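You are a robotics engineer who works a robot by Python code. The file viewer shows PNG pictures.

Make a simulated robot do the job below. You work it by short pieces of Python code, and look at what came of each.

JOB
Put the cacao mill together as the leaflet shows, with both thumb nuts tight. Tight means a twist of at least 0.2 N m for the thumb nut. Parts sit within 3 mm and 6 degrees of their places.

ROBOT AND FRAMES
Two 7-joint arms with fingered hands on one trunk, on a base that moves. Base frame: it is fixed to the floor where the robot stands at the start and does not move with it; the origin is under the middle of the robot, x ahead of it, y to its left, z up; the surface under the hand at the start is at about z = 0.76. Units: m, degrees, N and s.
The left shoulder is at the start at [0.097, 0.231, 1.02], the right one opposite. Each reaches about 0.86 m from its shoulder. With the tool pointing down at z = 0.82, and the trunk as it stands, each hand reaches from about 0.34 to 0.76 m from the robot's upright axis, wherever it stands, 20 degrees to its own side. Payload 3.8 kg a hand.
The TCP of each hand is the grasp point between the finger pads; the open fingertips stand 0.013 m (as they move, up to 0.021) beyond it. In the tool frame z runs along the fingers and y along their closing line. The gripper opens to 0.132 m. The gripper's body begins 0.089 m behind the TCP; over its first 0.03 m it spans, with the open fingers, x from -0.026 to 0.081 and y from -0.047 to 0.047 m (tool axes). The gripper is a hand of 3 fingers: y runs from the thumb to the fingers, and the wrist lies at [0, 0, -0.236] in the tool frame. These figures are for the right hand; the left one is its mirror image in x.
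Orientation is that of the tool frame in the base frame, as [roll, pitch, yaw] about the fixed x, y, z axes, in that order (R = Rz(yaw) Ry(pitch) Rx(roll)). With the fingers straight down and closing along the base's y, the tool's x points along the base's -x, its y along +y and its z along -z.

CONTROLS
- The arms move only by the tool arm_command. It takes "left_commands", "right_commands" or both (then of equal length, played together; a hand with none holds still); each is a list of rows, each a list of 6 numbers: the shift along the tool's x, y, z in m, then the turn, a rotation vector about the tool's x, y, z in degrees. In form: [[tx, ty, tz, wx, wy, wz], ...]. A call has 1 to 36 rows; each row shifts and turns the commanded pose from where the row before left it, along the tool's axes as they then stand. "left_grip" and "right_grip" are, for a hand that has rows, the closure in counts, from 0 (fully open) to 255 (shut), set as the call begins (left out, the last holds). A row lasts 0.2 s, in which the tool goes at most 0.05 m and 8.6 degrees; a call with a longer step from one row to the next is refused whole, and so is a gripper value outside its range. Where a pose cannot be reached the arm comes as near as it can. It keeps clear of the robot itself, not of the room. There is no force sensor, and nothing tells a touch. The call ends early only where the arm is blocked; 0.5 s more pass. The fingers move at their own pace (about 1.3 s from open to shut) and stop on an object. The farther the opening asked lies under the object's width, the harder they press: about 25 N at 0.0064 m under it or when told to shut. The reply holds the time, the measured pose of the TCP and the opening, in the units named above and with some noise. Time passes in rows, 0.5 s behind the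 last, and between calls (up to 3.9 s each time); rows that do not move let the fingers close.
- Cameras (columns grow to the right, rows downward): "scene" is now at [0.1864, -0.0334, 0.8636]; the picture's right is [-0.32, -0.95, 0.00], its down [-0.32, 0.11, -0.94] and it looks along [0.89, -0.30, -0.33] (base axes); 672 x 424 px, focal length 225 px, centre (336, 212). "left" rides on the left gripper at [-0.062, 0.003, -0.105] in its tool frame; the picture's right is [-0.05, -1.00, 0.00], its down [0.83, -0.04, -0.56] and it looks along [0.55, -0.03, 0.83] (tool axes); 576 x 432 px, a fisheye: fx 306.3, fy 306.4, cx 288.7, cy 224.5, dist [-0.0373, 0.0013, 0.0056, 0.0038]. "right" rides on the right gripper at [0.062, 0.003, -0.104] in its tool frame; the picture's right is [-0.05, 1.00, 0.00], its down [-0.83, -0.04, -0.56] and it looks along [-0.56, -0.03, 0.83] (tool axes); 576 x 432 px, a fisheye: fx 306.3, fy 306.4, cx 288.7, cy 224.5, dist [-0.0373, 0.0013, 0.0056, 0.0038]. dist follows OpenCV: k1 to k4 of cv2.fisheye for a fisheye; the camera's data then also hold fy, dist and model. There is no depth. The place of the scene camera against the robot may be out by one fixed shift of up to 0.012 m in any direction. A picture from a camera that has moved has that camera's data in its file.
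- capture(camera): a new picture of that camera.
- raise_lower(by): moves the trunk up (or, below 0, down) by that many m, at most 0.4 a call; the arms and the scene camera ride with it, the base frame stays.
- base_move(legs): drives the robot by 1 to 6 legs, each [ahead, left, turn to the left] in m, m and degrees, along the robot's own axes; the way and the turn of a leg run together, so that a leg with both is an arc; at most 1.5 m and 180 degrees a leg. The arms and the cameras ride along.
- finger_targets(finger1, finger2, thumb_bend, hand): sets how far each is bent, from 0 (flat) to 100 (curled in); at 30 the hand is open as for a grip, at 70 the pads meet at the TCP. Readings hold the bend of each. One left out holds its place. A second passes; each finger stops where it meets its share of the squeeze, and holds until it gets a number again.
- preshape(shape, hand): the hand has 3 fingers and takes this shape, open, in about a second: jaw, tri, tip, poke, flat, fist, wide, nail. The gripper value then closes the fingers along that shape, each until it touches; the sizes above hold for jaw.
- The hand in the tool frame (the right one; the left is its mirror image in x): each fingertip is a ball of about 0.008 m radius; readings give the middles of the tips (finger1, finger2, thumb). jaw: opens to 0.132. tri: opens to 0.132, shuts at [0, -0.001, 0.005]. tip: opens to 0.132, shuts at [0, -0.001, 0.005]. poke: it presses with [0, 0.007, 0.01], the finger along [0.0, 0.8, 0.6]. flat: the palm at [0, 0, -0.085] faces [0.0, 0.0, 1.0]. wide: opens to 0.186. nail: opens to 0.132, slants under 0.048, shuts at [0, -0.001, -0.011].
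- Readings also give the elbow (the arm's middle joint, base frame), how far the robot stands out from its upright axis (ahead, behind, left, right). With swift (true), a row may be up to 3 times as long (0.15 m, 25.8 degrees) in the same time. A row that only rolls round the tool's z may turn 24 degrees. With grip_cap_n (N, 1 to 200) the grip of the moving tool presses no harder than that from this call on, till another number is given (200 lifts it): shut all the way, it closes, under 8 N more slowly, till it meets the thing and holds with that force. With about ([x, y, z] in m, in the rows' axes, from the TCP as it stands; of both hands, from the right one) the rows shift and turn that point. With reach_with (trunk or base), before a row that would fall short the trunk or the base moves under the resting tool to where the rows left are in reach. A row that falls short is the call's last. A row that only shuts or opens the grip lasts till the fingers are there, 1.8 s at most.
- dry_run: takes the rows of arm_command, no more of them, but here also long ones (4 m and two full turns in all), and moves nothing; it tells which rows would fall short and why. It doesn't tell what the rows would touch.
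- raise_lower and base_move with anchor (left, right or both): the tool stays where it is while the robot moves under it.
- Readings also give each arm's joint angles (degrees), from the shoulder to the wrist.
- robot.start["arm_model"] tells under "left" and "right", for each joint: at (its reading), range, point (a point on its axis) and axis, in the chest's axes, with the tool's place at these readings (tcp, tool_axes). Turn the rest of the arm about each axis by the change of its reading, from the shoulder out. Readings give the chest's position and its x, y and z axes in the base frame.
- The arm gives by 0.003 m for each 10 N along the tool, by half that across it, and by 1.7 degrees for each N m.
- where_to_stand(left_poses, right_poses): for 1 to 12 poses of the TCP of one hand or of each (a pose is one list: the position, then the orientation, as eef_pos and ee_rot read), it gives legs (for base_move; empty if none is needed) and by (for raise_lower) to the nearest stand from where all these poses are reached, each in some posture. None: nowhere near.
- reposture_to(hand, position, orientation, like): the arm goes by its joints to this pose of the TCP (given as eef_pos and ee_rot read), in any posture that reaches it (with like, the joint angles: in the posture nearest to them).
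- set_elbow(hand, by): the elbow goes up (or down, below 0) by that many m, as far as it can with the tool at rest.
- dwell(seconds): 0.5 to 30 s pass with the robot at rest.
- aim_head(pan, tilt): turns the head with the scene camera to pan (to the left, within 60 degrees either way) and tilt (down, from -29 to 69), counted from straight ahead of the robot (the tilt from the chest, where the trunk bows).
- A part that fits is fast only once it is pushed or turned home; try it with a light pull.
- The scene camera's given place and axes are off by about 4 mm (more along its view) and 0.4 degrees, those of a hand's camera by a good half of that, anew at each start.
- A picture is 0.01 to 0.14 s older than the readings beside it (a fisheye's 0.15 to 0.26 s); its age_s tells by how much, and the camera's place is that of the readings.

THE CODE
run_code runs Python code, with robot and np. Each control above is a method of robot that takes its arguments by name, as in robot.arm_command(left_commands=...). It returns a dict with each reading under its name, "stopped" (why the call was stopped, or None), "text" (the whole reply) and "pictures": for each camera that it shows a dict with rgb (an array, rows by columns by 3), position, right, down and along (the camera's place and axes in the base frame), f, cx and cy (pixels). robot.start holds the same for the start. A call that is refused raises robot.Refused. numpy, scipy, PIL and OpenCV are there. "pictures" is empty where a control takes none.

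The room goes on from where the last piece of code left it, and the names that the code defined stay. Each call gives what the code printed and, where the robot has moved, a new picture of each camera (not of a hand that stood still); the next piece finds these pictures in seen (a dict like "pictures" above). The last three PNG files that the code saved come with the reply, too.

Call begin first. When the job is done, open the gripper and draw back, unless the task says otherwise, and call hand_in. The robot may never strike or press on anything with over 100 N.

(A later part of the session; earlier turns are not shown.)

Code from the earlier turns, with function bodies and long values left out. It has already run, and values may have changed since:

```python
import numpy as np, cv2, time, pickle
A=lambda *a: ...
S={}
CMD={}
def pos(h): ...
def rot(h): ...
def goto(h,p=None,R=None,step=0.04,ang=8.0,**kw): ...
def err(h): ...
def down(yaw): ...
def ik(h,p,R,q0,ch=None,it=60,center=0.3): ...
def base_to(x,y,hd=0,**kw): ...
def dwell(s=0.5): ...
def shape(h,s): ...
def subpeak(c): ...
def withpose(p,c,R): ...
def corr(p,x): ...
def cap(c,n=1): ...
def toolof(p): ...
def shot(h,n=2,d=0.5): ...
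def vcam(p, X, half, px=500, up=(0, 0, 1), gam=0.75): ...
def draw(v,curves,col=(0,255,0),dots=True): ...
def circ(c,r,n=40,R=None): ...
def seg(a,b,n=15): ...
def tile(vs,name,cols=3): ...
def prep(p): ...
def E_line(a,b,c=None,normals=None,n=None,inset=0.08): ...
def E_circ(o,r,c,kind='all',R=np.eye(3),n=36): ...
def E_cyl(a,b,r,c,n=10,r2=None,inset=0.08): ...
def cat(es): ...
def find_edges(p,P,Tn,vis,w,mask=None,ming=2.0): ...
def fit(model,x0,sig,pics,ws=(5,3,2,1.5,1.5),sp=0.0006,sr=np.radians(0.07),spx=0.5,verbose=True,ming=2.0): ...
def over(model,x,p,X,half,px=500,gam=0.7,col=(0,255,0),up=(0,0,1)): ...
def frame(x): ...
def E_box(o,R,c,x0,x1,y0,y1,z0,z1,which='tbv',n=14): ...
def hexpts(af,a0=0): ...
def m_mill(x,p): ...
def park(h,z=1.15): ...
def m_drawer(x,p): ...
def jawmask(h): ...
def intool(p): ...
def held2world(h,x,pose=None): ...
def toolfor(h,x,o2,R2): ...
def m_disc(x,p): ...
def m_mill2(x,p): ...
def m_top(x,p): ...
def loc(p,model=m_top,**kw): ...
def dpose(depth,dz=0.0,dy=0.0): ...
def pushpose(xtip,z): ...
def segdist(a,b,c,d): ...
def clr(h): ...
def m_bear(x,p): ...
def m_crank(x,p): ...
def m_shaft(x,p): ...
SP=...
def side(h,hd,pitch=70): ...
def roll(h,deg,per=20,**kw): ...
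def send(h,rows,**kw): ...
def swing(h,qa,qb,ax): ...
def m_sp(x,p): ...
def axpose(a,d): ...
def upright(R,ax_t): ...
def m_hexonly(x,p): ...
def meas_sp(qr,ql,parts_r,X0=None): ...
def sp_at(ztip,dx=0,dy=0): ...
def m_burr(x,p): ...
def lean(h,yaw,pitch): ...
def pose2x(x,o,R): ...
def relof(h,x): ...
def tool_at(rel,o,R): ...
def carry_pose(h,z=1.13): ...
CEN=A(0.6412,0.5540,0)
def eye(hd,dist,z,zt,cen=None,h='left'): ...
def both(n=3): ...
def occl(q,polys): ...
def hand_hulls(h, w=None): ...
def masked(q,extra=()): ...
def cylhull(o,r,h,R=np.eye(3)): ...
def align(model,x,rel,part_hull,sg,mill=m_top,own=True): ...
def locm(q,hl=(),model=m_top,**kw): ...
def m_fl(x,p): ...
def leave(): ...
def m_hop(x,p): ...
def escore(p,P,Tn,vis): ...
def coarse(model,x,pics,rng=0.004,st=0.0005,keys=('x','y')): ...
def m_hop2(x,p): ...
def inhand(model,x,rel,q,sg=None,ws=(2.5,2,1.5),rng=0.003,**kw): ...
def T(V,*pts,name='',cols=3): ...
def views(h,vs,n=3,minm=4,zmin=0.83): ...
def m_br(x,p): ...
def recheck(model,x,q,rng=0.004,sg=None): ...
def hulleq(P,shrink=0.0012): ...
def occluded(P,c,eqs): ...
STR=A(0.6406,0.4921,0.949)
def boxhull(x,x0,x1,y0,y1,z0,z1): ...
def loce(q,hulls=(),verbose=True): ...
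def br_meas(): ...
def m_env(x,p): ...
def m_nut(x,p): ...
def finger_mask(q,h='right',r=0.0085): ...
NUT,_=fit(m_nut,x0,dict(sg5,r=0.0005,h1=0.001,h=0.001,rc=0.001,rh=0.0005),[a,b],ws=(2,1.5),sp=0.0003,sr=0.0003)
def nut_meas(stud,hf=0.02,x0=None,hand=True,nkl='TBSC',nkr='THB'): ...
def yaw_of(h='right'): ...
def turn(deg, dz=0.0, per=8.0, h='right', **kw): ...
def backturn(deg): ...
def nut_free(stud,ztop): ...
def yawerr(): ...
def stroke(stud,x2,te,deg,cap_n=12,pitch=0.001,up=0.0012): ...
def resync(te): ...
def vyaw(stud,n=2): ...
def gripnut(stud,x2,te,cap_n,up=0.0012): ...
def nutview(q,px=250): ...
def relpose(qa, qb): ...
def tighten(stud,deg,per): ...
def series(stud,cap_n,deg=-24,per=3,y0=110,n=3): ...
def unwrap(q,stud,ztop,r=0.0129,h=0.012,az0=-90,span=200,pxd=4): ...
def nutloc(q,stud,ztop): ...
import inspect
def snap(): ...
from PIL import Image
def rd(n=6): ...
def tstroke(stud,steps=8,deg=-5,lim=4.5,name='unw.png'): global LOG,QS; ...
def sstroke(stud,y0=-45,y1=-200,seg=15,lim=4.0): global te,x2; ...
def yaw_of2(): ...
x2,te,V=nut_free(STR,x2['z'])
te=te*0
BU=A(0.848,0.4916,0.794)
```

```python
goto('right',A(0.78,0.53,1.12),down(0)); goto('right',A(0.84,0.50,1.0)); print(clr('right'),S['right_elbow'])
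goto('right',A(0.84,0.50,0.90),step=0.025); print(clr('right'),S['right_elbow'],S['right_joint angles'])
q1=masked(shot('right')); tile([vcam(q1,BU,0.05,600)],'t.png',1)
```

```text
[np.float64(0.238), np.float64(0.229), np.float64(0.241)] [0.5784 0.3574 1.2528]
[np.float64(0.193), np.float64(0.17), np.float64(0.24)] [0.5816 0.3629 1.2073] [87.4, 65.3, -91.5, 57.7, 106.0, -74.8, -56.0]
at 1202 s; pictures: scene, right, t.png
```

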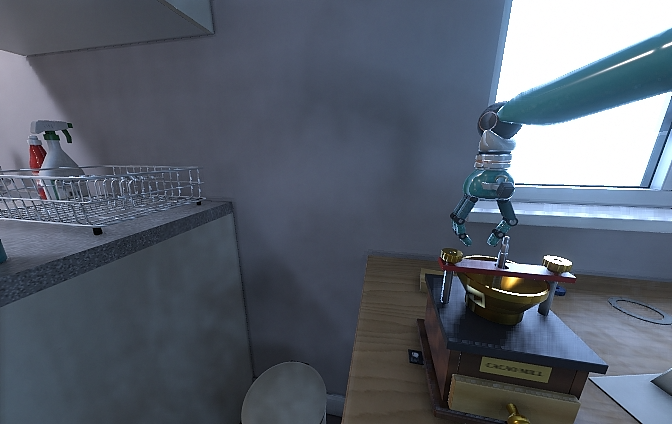

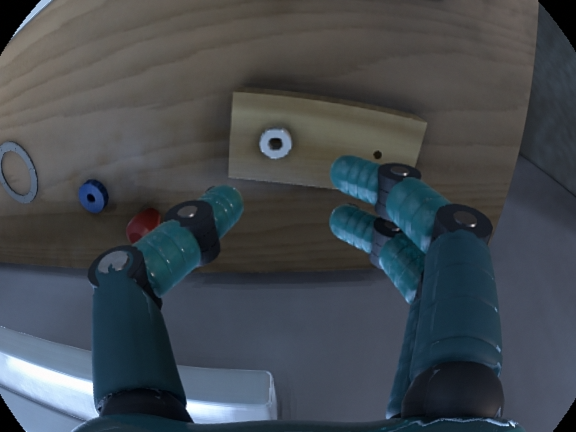

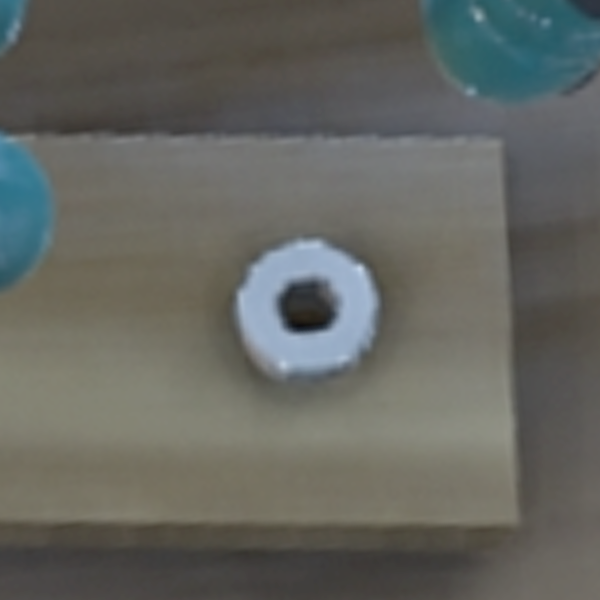

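```python
goto('right',A(0.85,0.50,0.83),step=0.02); q2=masked(shot('right')); print(clr('right'),S['right_elbow'])
goto('right',A(0.82,0.49,0.83),step=0.02); q3=masked(shot('right'))
goto('right',A(0.84,0.54,0.88),down(-45),step=0.02)
vs=views('right',[(A(0.84,0.65,0.905),-88,35)],zmin=0.82); print(clr('right'))
tile([vcam(q,BU,0.022,450) for q in [q2,q3]+vs],'t.png',2)
```

```text
[np.float64(0.144), np.float64(0.122), np.float64(0.25)] [0.5889 0.3851 1.1601]
skip [0.84  0.65  0.905] [0.8403 0.5545 0.8305] 0.0 28 0.811
[np.float64(0.176), np.float64(0.161), np.float64(0.261)]
at 1207 s; pictures: scene, right, t.png
```

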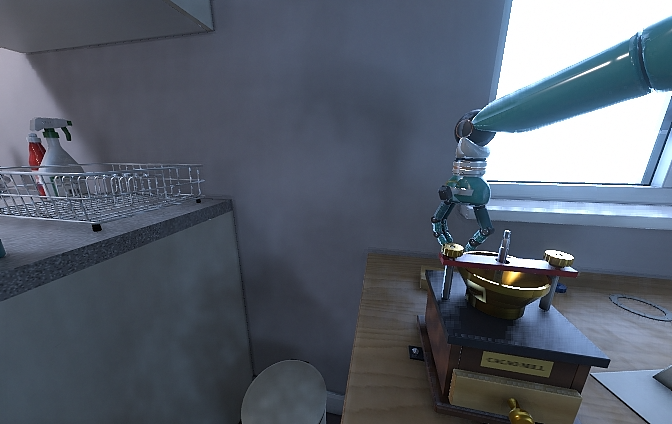

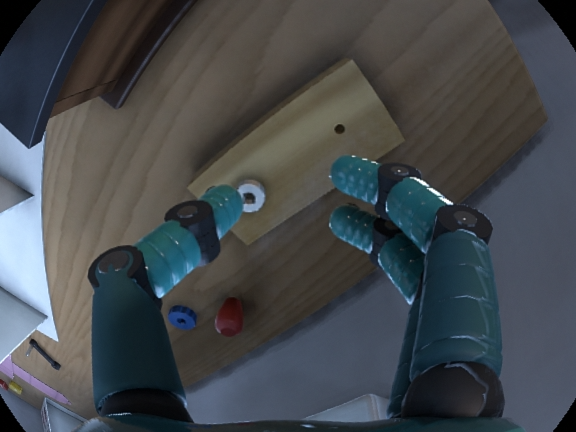

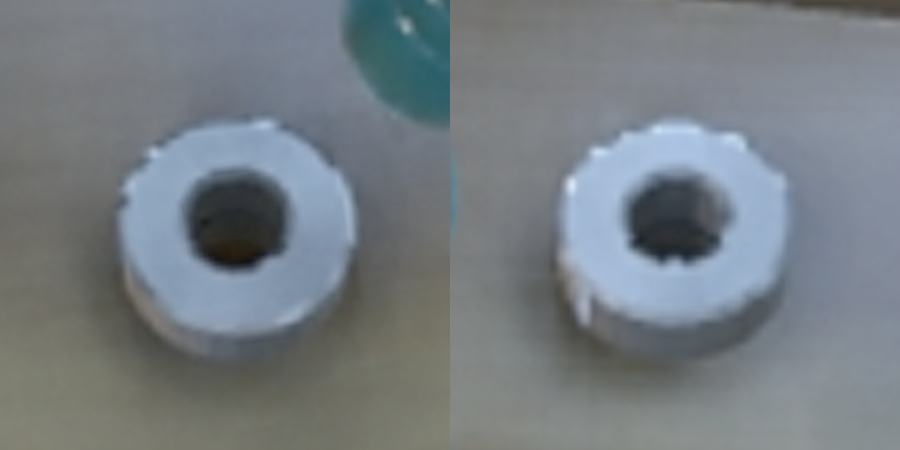

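```python
vs=views('right',[(A(0.84,0.66,0.915),-88,33)],zmin=0.82); print(clr('right'))
BUSH=dict(NUT,x=0.847,y=0.4905,z=0.794,rx=0,ry=0,r=0.0115,h1=0.007,rh=0.005,rc=0.0075,h=0.015)
pics=[q1,q2,q3]+vs
for q in pics: q['nk']='THBS'
xb=coarse(m_nut,BUSH,[q2,q3],0.003,0.0005)
xb,qs=fit(m_nut,xb,dict(x=0.002,y=0.002,z=0.002,r=0.001,h1=0.002,rh=0.001),pics,ws=(2.5,2,1.5))
tile([over(m_nut,xb,q,BU,0.022,450) for q in qs],'t.png',2)
```

```text
[np.float64(0.177), np.float64(0.177), np.float64(0.312)]
x=0.8474(0.0004) y=0.4909(0.0004) z=0.7947(0.0007) r=0.0113(0.0001) h1=0.0078(0.0001) rh=0.0049(0.0001)
  views: ['82/0.18', '84/0.25', '89/0.32', '90/0.19'] dpos mm [0.7 0.4 0.8 0.3]
at 1209 s; pictures: scene, right, t.png
```

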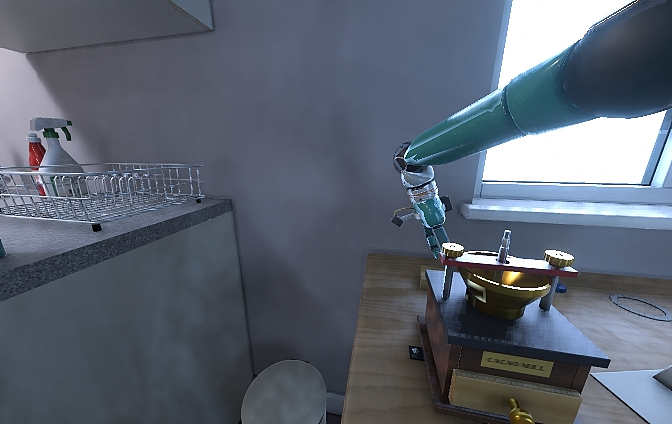

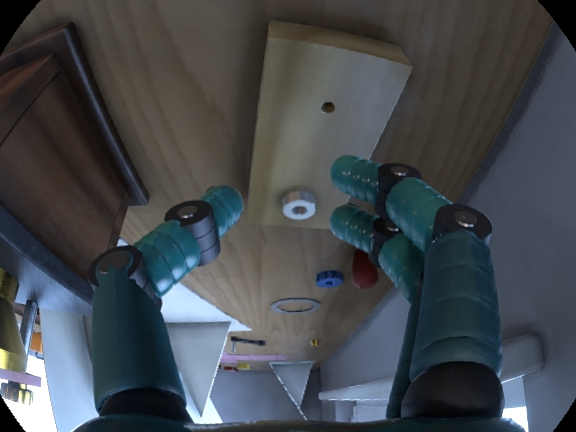

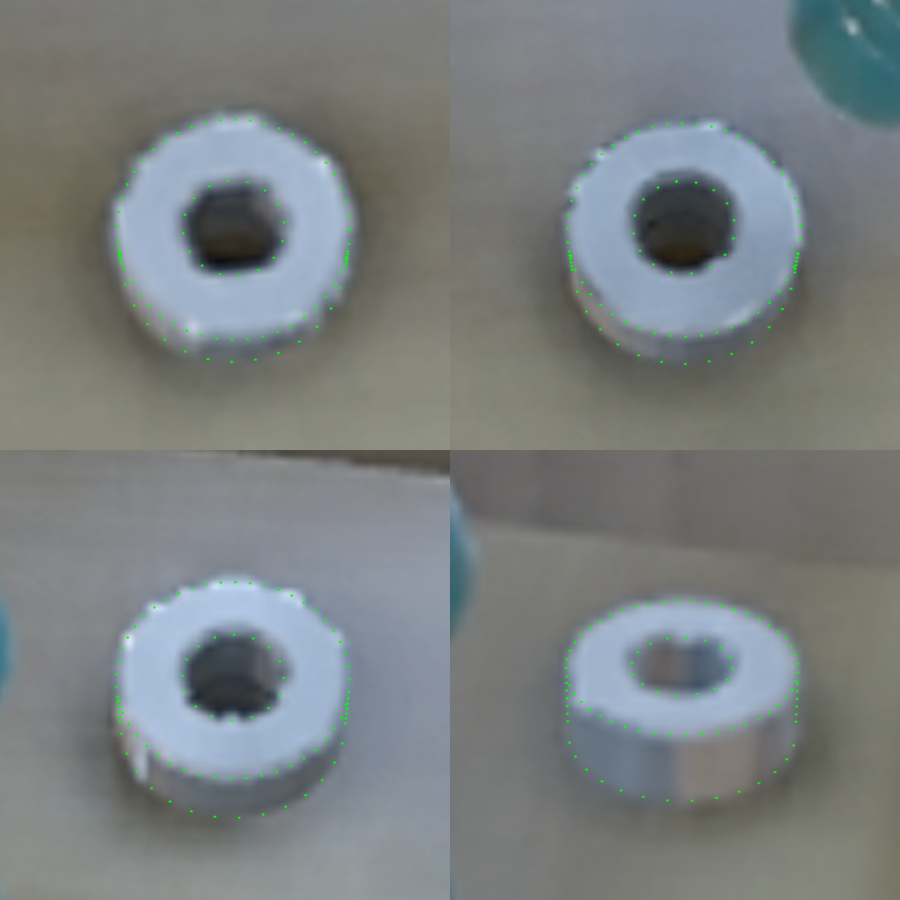

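```python
BUSH=dict(xb); R=down(0); c=A(xb['x'],xb['y'],0); NB=A(0,0.0022,0)
goto('right',A(0.845,0.53,0.87),down(-45),step=0.02)
goto('right',c+A(0,0,0.84)-R@NB,R,step=0.02,grip=188)
goto('right',c+A(0,0,0.803)-R@NB,R,step=0.008); dwell(0.5)
def relcheck(x,nk='TH',zs=0.001,model=None,hf=0.025):
    model=model or m_nut
    q=masked(cap('right',3)); q['nk']=nk; finger_mask(q)
    x1=coarse(model,x,[q],0.003,0.0005)
    x1,qs=fit(model,x1,dict(x=0.003,y=0.003,z=zs),[q],ws=(2,1.5),sp=0,sr=0,verbose=False)
    pt,Rt=toolof(q); o,Ro=frame(x1); r=Rt.T@(o-pt); print('in tool',np.round(r*1000,1),'at',o,'err',np.round(err('right')[0],1),'w',S['right_width'])
    return x1,(r,Rt.T@Ro),over(model,x1,q,o,hf,450)
x1,r,v=relcheck(xb); tile([v],'t.png',1); print(clr('right'),S['right_fingertips'])
```

```text
in tool [-1.2  3.   9.1] at [0.8478 0.4904 0.7944] err [-1.  -1.5  0.7] w 0.0342
[np.float64(0.131), np.float64(0.104), np.float64(0.243)] [[0.0122, 0.0254, 0.005], [-0.0124, 0.0262, 0.0051], [-0.0001, -0.0251, 0.0039]]
at 1214 s; pictures: scene, right, t.png
```

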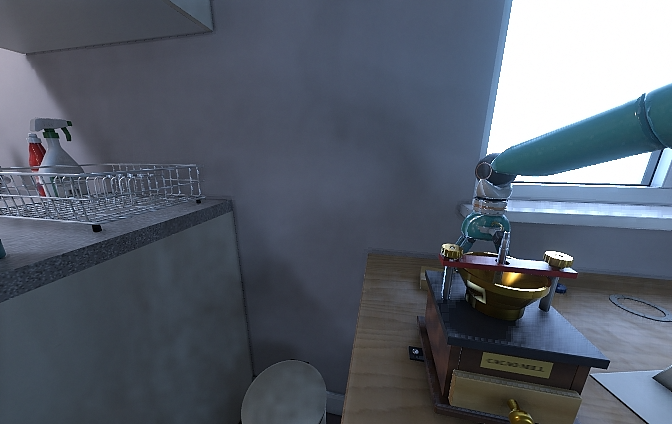

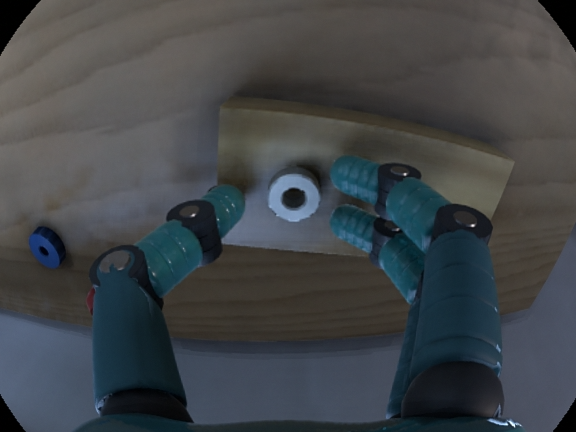

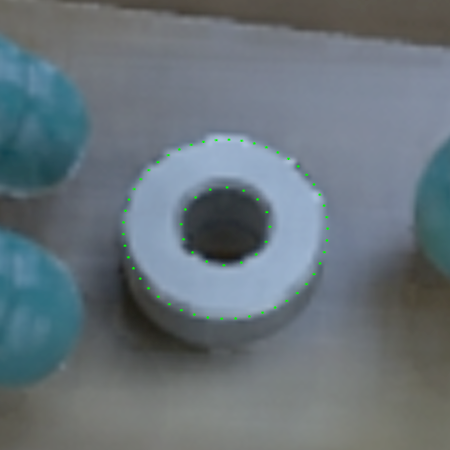

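```python
from scipy.spatial.transform import Rotation as Rot
RT=Rot.from_euler('x',-2,degrees=True).as_matrix()
R=down(0)@RT
goto('right',CMD['right'][0]+down(0)@A(-0.0012,0.0008,0.001),R,step=0.002,grip=196); dwell(0.5)
for i in range(4):
    goto('right',CMD['right'][0]+A(0,0,-0.001),step=0.001); print(np.round(pos('right'),4),np.round(err('right')[0],1),S['right_fingertips'])
dwell(0.5); x1,r,v=relcheck(x1,zs=0.0003); tile([v],'t.png',1)
```

```text
[0.8474 0.4897 0.8012] [-1.2  0.2  0.2] [[0.0126, 0.0248, 0.0053], [-0.0119, 0.0232, 0.0051], [0.0001, -0.0242, 0.004]]
[0.8474 0.4897 0.8012] [-1.2  0.2  1.2] [[0.0126, 0.0248, 0.0053], [-0.0119, 0.0232, 0.0051], [0.0001, -0.0242, 0.004]]
[0.8475 0.4897 0.801 ] [-1.1  0.2  2. ] [[0.0126, 0.0248, 0.0053], [-0.0119, 0.0232, 0.0051], [0.0001, -0.0242, 0.004]]
[0.8476 0.4896 0.8008] [-1.   0.1  2.8] [[0.0126, 0.0248, 0.0053], [-0.0119, 0.0232, 0.0051], [0.0001, -0.0242, 0.004]]
in tool [0.1 2.  6.5] at [0.8467 0.4908 0.7942] err [-1.5 -0.1  2.7] w 0.03
at 1217 s; pictures: scene, right, t.png
```

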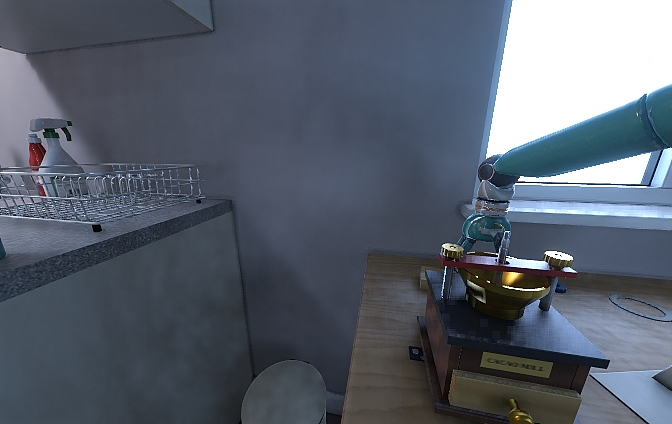

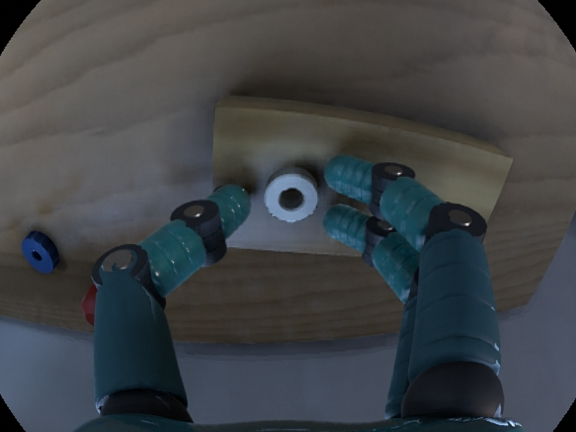

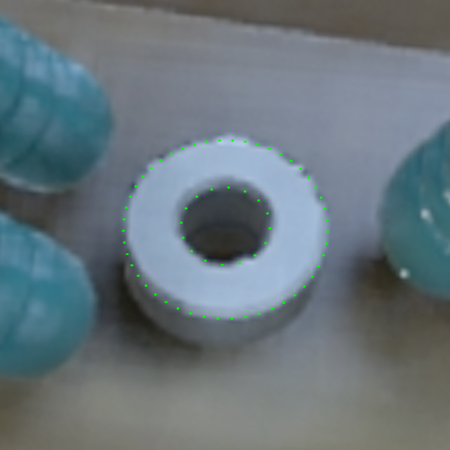

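```python
goto('right',CMD['right'][0]+A(0,0,0.0017),step=0.001)
send('right',[[0]*6]*4,grip=255,grip_cap_n=5); print(S['right_width'],S['right_fingertips'])
dwell(0.5); x1,r,v0=relcheck(x1,zs=0.0003)
goto('right',CMD['right'][0]+A(0,0,0.005),step=0.002); dwell(0.5)
x1,r,v1=relcheck(dict(x1,z=x1['z']+0.004),zs=0.003); dwell(3)
x1,r,v2=relcheck(x1,zs=0.003); tile([v0,v1,v2],'t.png',3); print(S['right_fingertips'])
```

```text
0.0138 [[0.0116, 0.0144, 0.0047], [-0.0123, 0.0143, 0.005], [-0.0003, -0.016, 0.003]]
in tool [0.4 1.1 6.7] at [0.8466 0.4902 0.7943] err [-1.3  0.2  1.3] w 0.0138
in tool [1.  0.6 5.9] at [0.8465 0.4905 0.7993] err [-1.5  0.4 -0. ] w 0.0133
in tool [1.  1.1 6.3] at [0.8465 0.4909 0.7987] err [-1.5  0.4 -0.3] w 0.0133
[[0.0122, 0.0158, 0.0064], [-0.0123, 0.0143, 0.005], [0.0, -0.0165, 0.0034]]
at 1225 s; pictures: scene, right, t.png
```

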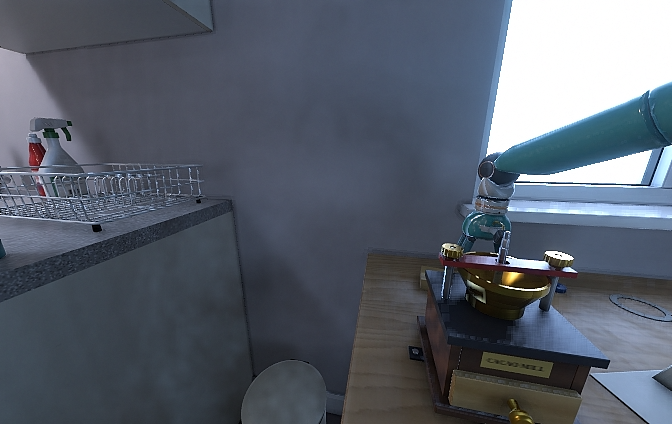

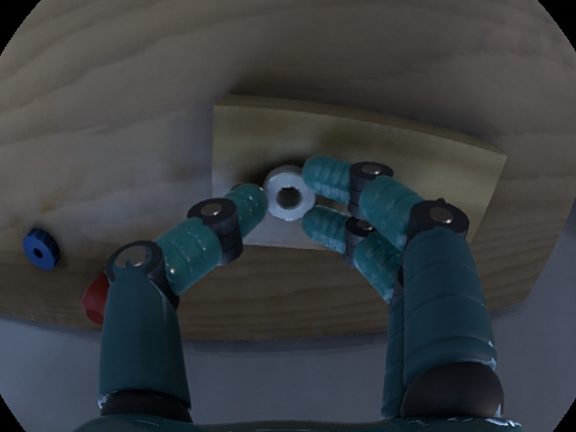

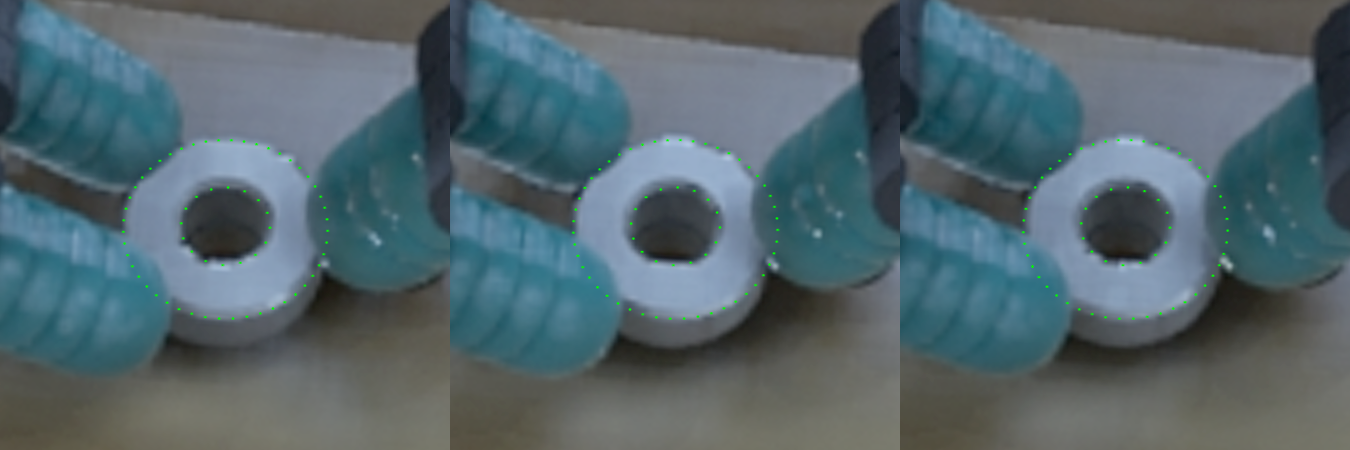

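```python
qa=cap('right',4); w0=S['right_width']; dwell(20); qb=cap('right',4); print(w0,S['right_width'])
def crop(q,u=290,v=195,h=50,s=6): return cv2.resize(q['rgb'][v-h:v+h,u-h:u+h],None,fx=s,fy=s,interpolation=cv2.INTER_CUBIC)
a_,b_=crop(qa).astype(float),crop(qb).astype(float); b_*=a_.mean()/b_.mean()
Image.fromarray(np.hstack([a_*1.6,b_*1.6,128+4*(b_-a_)]).clip(0,255).astype(np.uint8)).save('t.png')
x1,r,v2=relcheck(x1,zs=0.003)
```

```text
0.0133 0.0134
in tool [0.9 1.1 6.4] at [0.8465 0.4909 0.7985] err [-1.6  0.3 -0.3] w 0.0134
at 1245 s; pictures: scene, t.png
```

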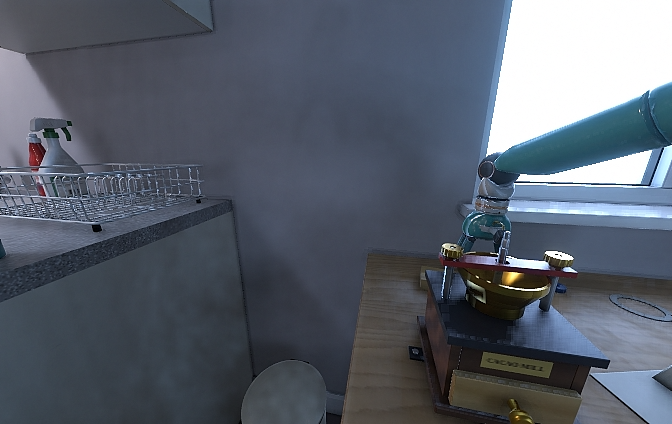

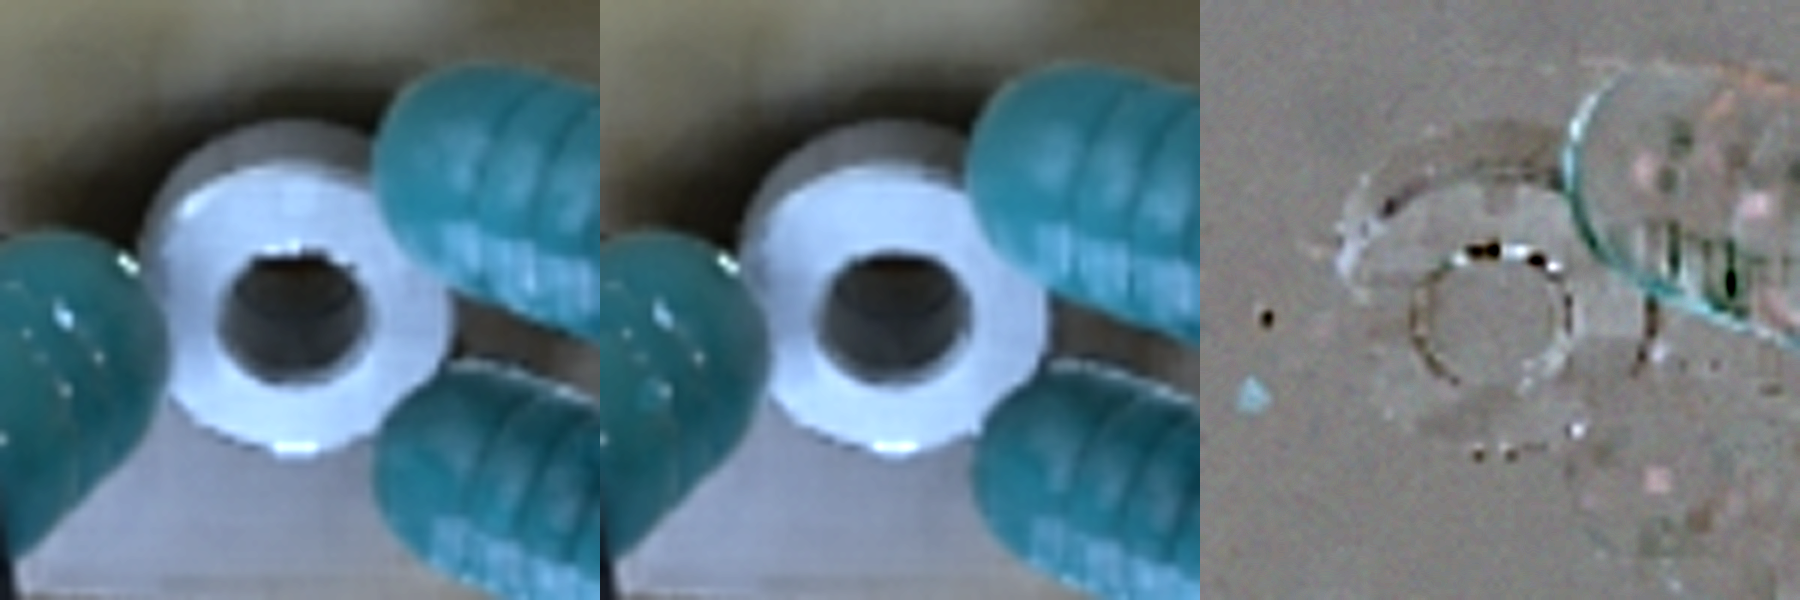

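```python
for hd in(-30,-45):
    p,Rl=eye(hd,0.21,0.99,0.96); q,e,m,el=ik('left',p,Rl,S['left_joint angles']); print(hd,p,np.round(q),round(e,4),round(m),el)
for yw in(0,-30):
  for z in(0.945,1.03):
    q,e,m,el=ik('right',A(CEN[0],CEN[1],z),down(yw),S['right_joint angles']); print(yw,np.round(q),round(e,4),round(m),el)
print(pos('left'),S['left_joint angles']); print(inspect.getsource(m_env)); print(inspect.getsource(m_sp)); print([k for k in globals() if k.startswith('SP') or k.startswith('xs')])
```

```text
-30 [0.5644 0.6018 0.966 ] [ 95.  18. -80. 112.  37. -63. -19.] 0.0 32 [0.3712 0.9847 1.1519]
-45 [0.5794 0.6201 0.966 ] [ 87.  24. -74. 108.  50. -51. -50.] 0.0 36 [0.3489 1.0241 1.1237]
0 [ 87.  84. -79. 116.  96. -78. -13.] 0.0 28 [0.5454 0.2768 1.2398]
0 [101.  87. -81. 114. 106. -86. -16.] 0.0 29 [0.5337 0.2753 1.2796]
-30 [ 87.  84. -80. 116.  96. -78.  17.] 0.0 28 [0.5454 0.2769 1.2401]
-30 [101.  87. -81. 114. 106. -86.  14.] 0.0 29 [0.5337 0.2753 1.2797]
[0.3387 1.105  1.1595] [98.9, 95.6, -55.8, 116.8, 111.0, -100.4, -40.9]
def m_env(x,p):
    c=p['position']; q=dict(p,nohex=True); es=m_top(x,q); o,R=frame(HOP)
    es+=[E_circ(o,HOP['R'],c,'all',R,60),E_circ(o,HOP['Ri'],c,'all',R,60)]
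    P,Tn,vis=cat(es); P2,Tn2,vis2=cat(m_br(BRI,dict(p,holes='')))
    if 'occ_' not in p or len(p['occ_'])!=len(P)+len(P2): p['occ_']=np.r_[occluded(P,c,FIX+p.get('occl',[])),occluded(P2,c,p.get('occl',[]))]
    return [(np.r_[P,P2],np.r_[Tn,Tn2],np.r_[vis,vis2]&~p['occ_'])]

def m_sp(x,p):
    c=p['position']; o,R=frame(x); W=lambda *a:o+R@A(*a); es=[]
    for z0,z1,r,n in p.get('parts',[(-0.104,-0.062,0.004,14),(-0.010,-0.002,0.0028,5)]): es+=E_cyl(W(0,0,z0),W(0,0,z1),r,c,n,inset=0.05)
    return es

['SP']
at 1245 s; pictures: none, as the robot has not moved
```

```python
p,Rl=eye(-30,0.21,0.99,0.96)
goto('left',p+A(-0.08,0.16,0.13),Rl); goto('left',p+A(-0.03,0.02,0.02),Rl); goto('left',p,Rl,step=0.02)
goto('right',CMD['right'][0]+A(0,0,0.02),step=0.004); dwell(0.5)
x1,r,v=relcheck(dict(x1,z=x1['z']+0.02),zs=0.003); tile([v],'t.png',1); print(S['right_fingertips'],SP)
```

```text
in tool [ 4.1 -0.5  6.8] at [0.8437 0.4886 0.8183] err [-0.8 -0.5  0.4] w 0.0
[[0.0122, 0.0037, 0.0033], [-0.0118, 0.0026, 0.0044], [-0.0003, -0.005, 0.0034]] {'x': 0.86076218487727, 'y': 0.5698810852362044, 'z': 0.911, 'rx': -0.08260489998539881, 'ry': -0.04676900478410128, 'r': 0.004181559570587393, 'rp': 0.00269477921060136, 'lo': 0.024}
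at 1252 s; pictures: scene, right, left, t.png
```

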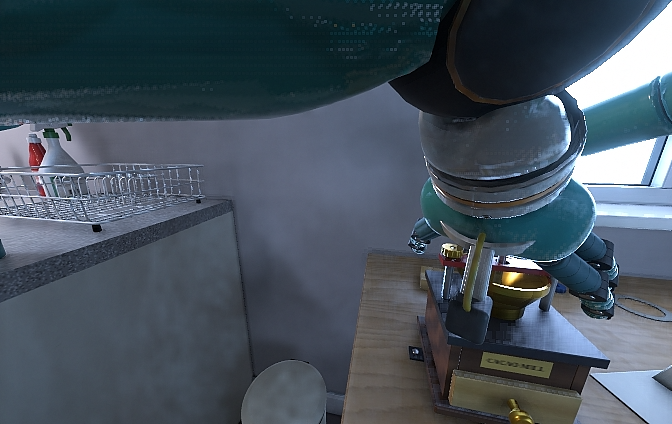

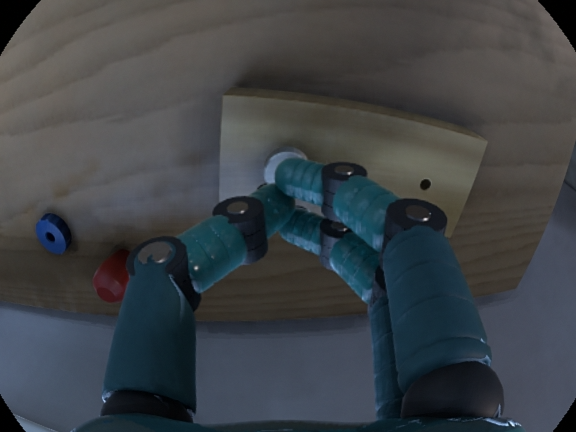

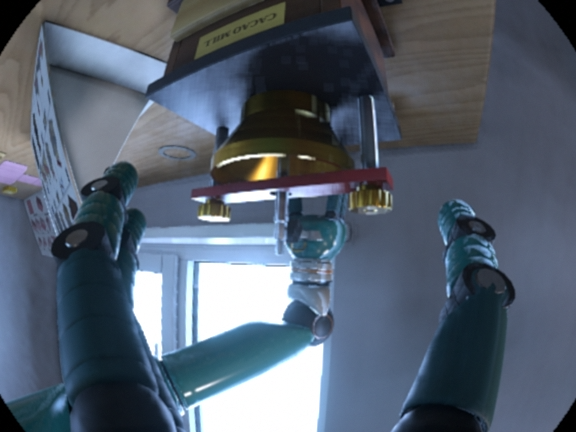

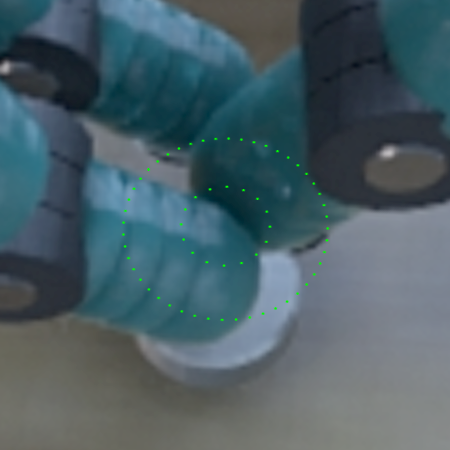

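```python
goto('right',CMD['right'][0]+A(0,0,0.02),down(0),step=0.01)
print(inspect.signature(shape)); r_=shape('right','nail') if list(inspect.signature(shape).parameters)[0] in('h','hand') else shape('nail','right')
print(S['right_shape'],S['right_width'],S['right_fingertips'])
out=[]
for g in(170,190,205,220):
    send('right',[[0]*6]*4,grip=g,grip_cap_n=5); print(g,S['right_width'],S['right_fingertips'],S['right_bend'])
send('right',[[0]*6]*4,grip=190); dwell(0.5)
x1,r,v=relcheck(dict(BUSH),zs=0.002); tile([v],'t.png',1)
```

```text
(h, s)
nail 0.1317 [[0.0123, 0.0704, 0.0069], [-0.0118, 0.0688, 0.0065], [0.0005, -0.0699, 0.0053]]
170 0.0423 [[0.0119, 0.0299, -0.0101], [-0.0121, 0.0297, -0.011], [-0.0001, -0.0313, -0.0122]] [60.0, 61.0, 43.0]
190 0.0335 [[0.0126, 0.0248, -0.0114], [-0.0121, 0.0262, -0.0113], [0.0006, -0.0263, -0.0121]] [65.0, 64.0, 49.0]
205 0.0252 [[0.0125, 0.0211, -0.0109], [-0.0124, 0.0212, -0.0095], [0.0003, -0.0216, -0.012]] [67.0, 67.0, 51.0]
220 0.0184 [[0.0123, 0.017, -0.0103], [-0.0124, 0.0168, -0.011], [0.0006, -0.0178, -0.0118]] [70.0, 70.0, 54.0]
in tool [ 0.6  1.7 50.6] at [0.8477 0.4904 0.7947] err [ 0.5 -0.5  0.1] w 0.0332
at 1264 s; pictures: scene, right, t.png
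```

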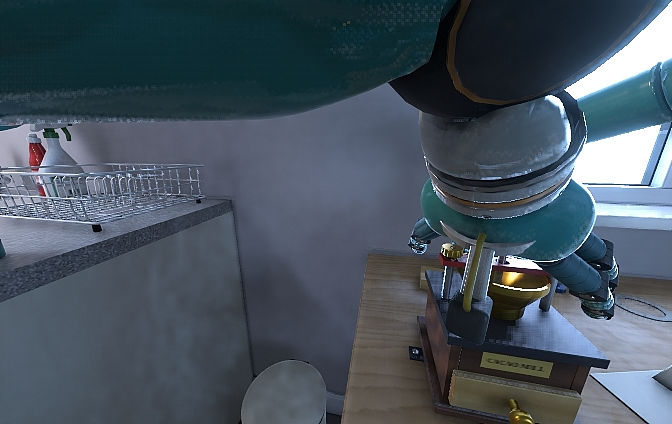

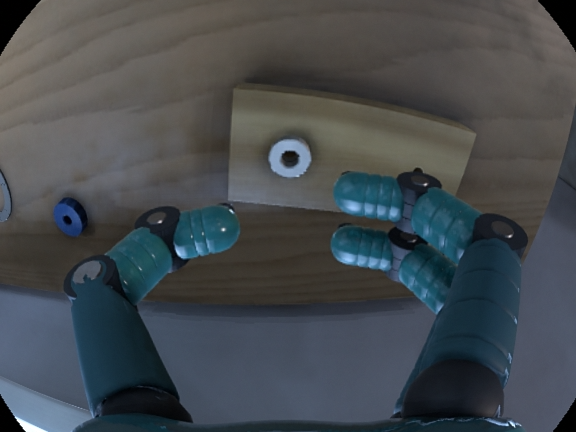

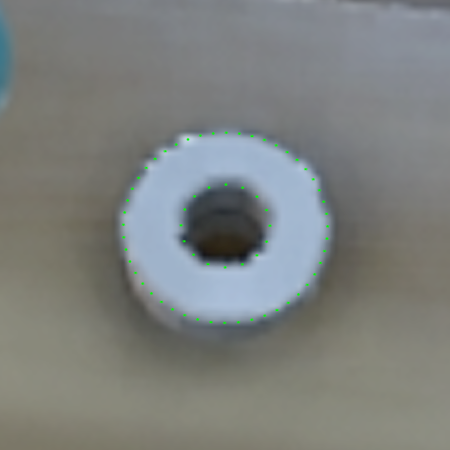

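```python
goto('right',A(0.84,0.50,1.04)); goto('right',A(0.62,0.565,1.03),down(-30)); dwell(0.5)
l=cap('left',4); p=pos('right'); Rr=rot('right')
V=[]
def tipsdraw(v):
    return draw(v,[circ(p+Rr@np.array(t),0.0003,4) for t in S['right_fingertips']],(255,0,0))
V.append(vcam(l,p+A(0,0,0.012),0.045,900)); tile(V,'t.png',1); print(p,S['right_fingertips'],S['right_width'])
```

```text
[0.6181 0.5647 1.0313] [[0.012, 0.0258, -0.0109], [-0.0114, 0.0248, -0.0104], [0.0, -0.0259, -0.0118]] 0.0332
at 1268 s; pictures: scene, right, t.png
```

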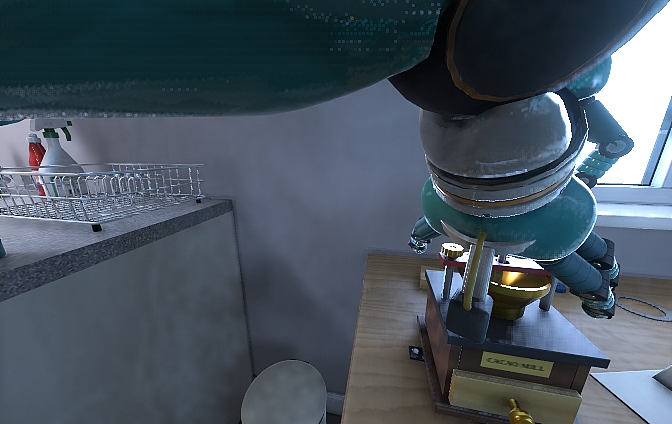

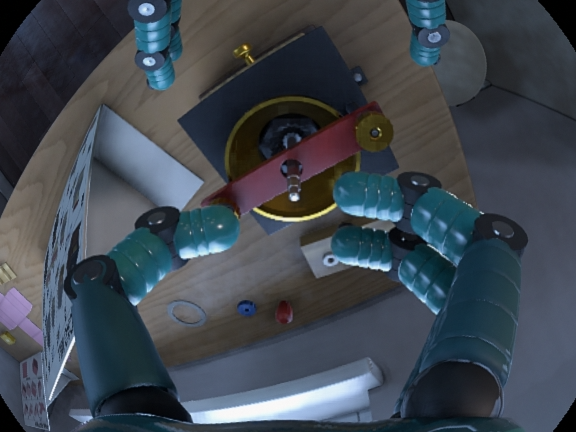

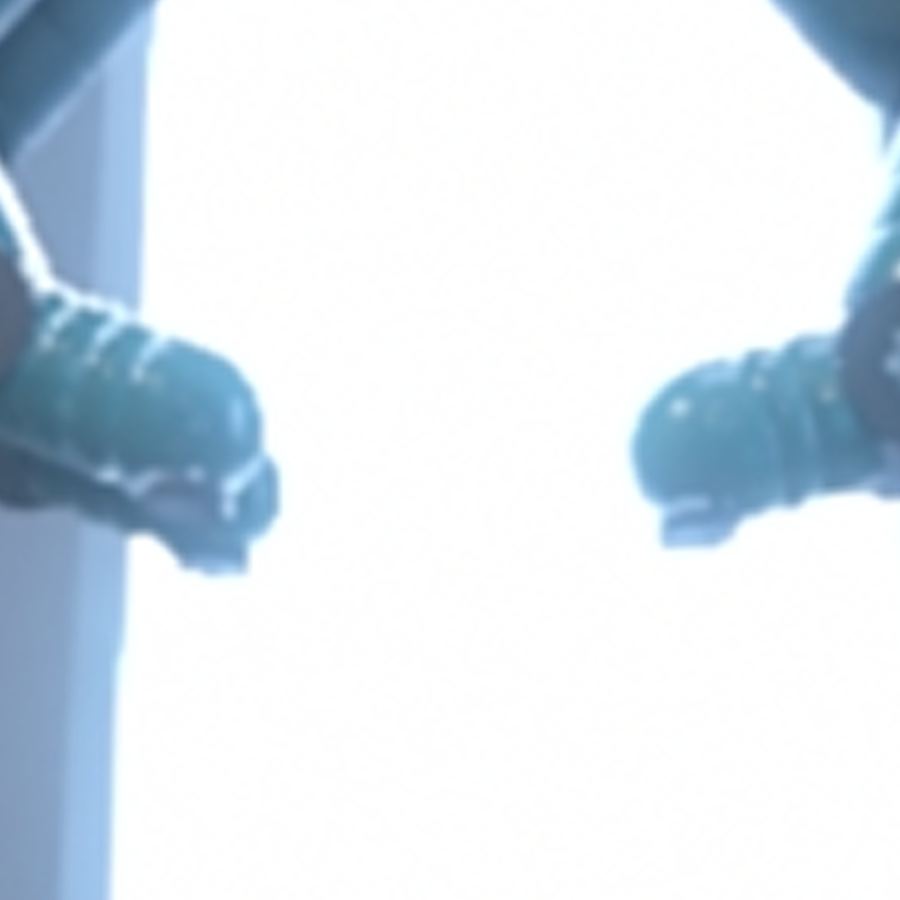

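```python
V=[]
for sh in('tip','tri','wide','jaw'):
    shape('right',sh)
    g=215 if sh!='wide' else 226
    send('right',[[0]*6]*4,grip=g,grip_cap_n=5); dwell(0.5)
    l=cap('left',2); p=pos('right'); V.append(vcam(l,p+A(0,0,0.005),0.04,560)); print(sh,S['right_width'],S['right_fingertips'])
tile(V,'t.png',2)
```

```text
tip 0.0204 [[0.0127, 0.0178, 0.0046], [-0.0121, 0.018, 0.0052], [0.0001, -0.0184, 0.0041]]
tri 0.0207 [[0.0115, 0.018, 0.0044], [-0.0113, 0.0181, 0.0047], [-0.0009, -0.0202, 0.0053]]
wide 0.0203 [[0.0125, 0.0192, 0.0046], [-0.0125, 0.0186, 0.0057], [0.0005, -0.0186, 0.0039]]
jaw 0.0212 [[0.0127, 0.0175, 0.005], [-0.0122, 0.0178, 0.0044], [0.0, -0.0185, 0.0033]]
at 1287 s; pictures: scene, right, t.png
```

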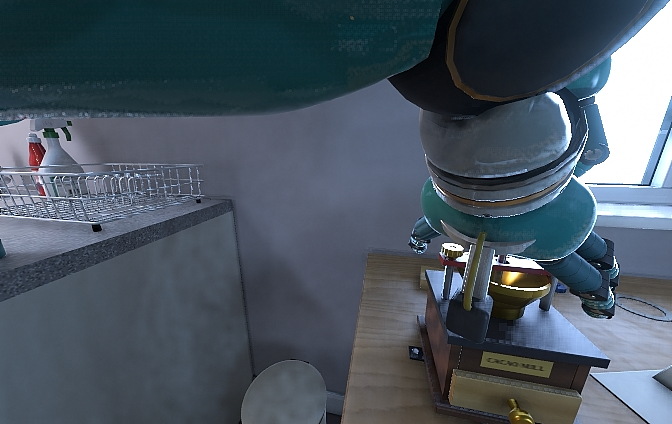

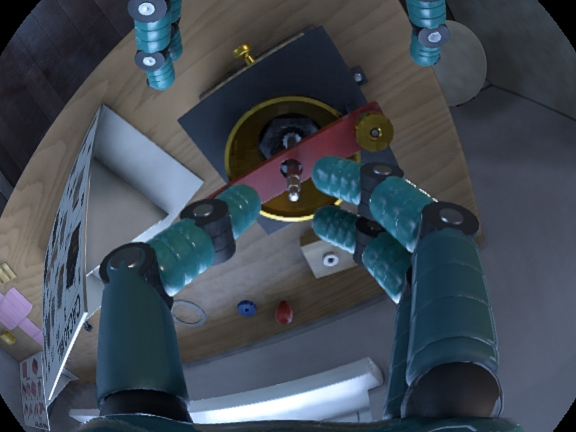

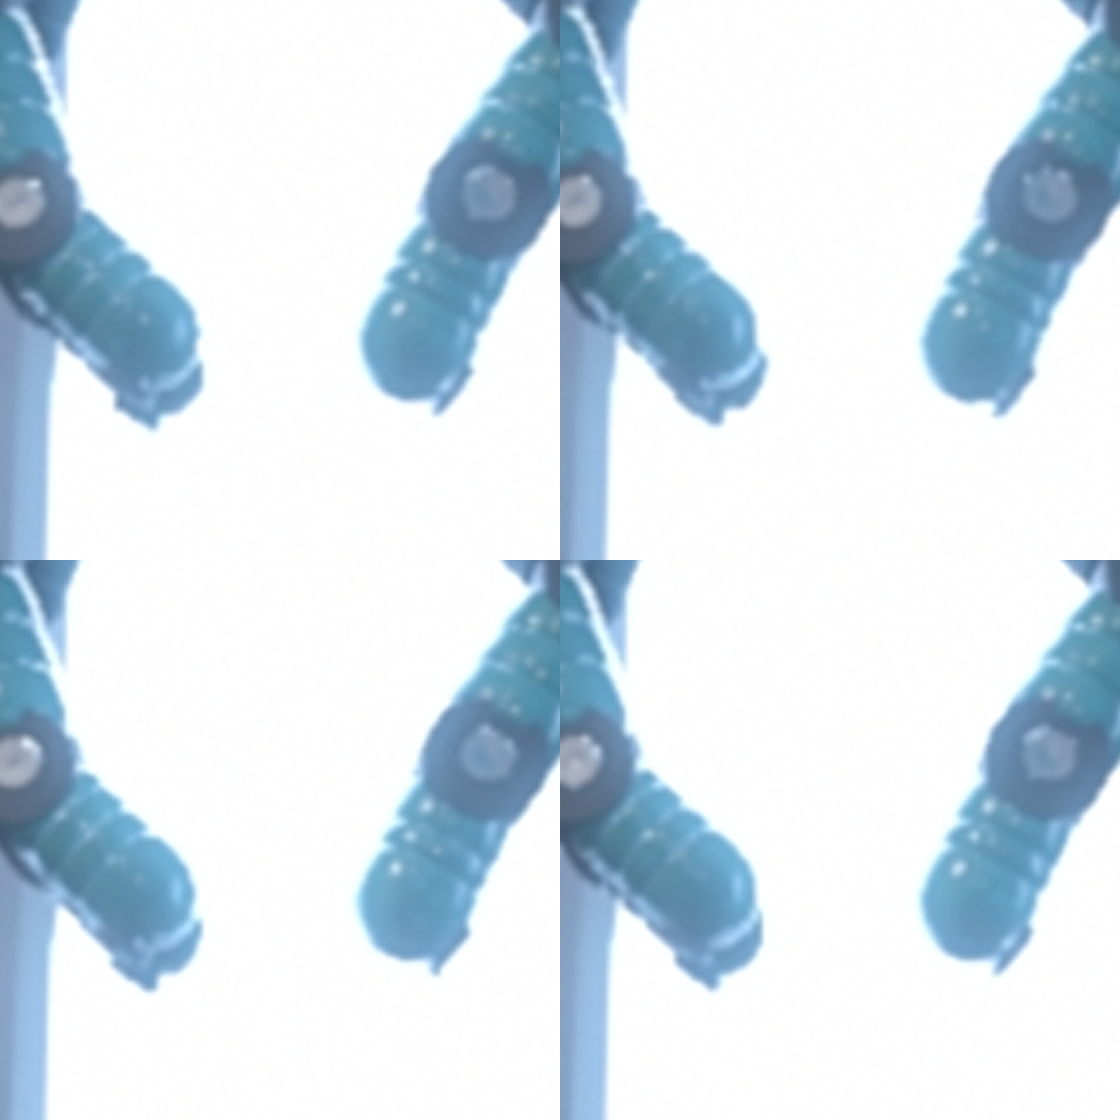

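```python
goto('right',A(0.84,0.50,1.04),down(0),grip=196); R=down(0)@RT
c=A(BUSH['x'],BUSH['y'],0); NB=A(0,0.0015,0)
goto('right',c+A(0,0,0.85)-down(0)@NB,R,step=0.03)
goto('right',c+A(0,0,0.805)-down(0)@NB,R,step=0.008); dwell(0.5)
x1,r,v0=relcheck(dict(BUSH),zs=0.0003)
d=frame(x1)[0]-pos('right')-down(0)@NB; d[2]=0; print(d)
goto('right',CMD['right'][0]+d+A(0,0,-0.002),step=0.002)
for i in range(6):
    goto('right',CMD['right'][0]+A(0,0,-0.001),step=0.001); e=err('right')[0]; print(pos('right')[2],np.round(e,1))
    if CMD['right'][0][2]<0.8001: break
x1,r,v1=relcheck(x1,zs=0.0003); tile([v0,v1],'t.png',2); print(clr('right'))
```

```text
in tool [-1.4  1.5 11. ] at [0.8475 0.4908 0.7946] err [-1.3 -0.5  0.3] w 0.0307
[0.0013 0.0005 0.    ]
0.8025 [-0.4  0.3  0.5]
0.8006 [-0.6 -0.6 -0.4]
0.8005 [-0.6 -0.6  0.5]
in tool [0.6 0.  6. ] at [0.8475 0.4898 0.7944] err [-0.6 -0.6  0.5] w 0.0309
[np.float64(0.128), np.float64(0.101), np.float64(0.242)]
at 1295 s; pictures: scene, right, t.png
```

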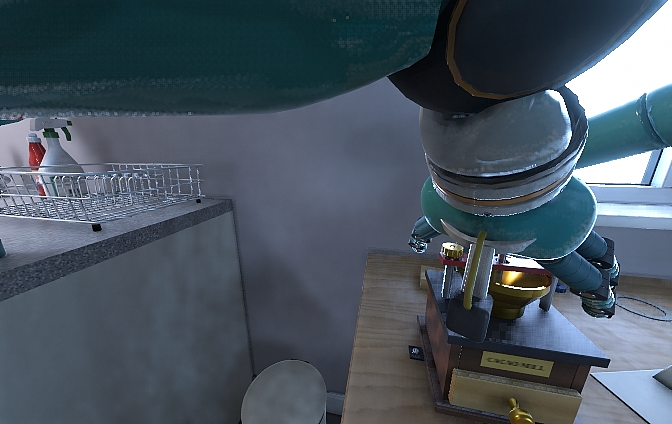

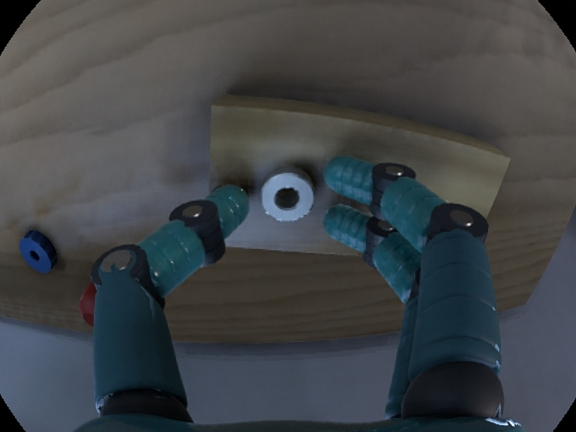

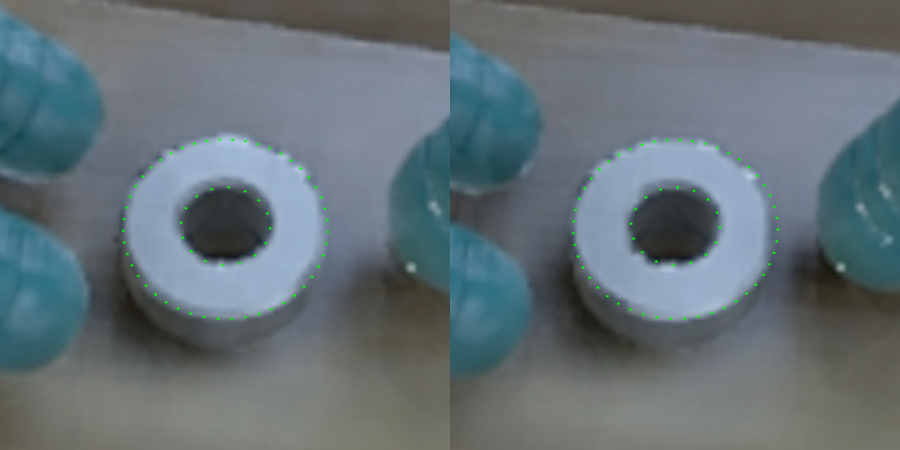

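```python
goto('right',CMD['right'][0]+A(0,-0.0005,-0.0004),step=0.001)
send('right',[[0]*6]*4,grip=255,grip_cap_n=3); print(S['right_width'],S['right_fingertips'])
if S['right_width']>0.0175: dwell(1.0); print(S['right_width'])
z0=CMD['right'][0][2]
goto('right',CMD['right'][0]+A(0,0,0.017),step=0.004); dwell(0.5)
x1,r,v=relcheck(dict(x1,z=x1['z']+0.016),zs=0.003,hf=0.018); 
q=cap('right'); tile([v,vcam(q,frame(x1)[0]-A(0,0,0.008),0.025,450)],'t.png',2); print(S['right_fingertips'])
```

```text
0.0136 [[0.0122, 0.0137, 0.0058], [-0.012, 0.0134, 0.0066], [0.0002, -0.0172, 0.0047]]
in tool [4.5 0.6 8.2] at [0.8441 0.4909 0.8098] err [-0.1  0.5  1. ] w 0.0
[[0.0112, 0.0029, 0.005], [-0.0124, 0.003, 0.004], [0.0003, -0.0069, 0.0038]]
at 1298 s; pictures: scene, right, t.png
```

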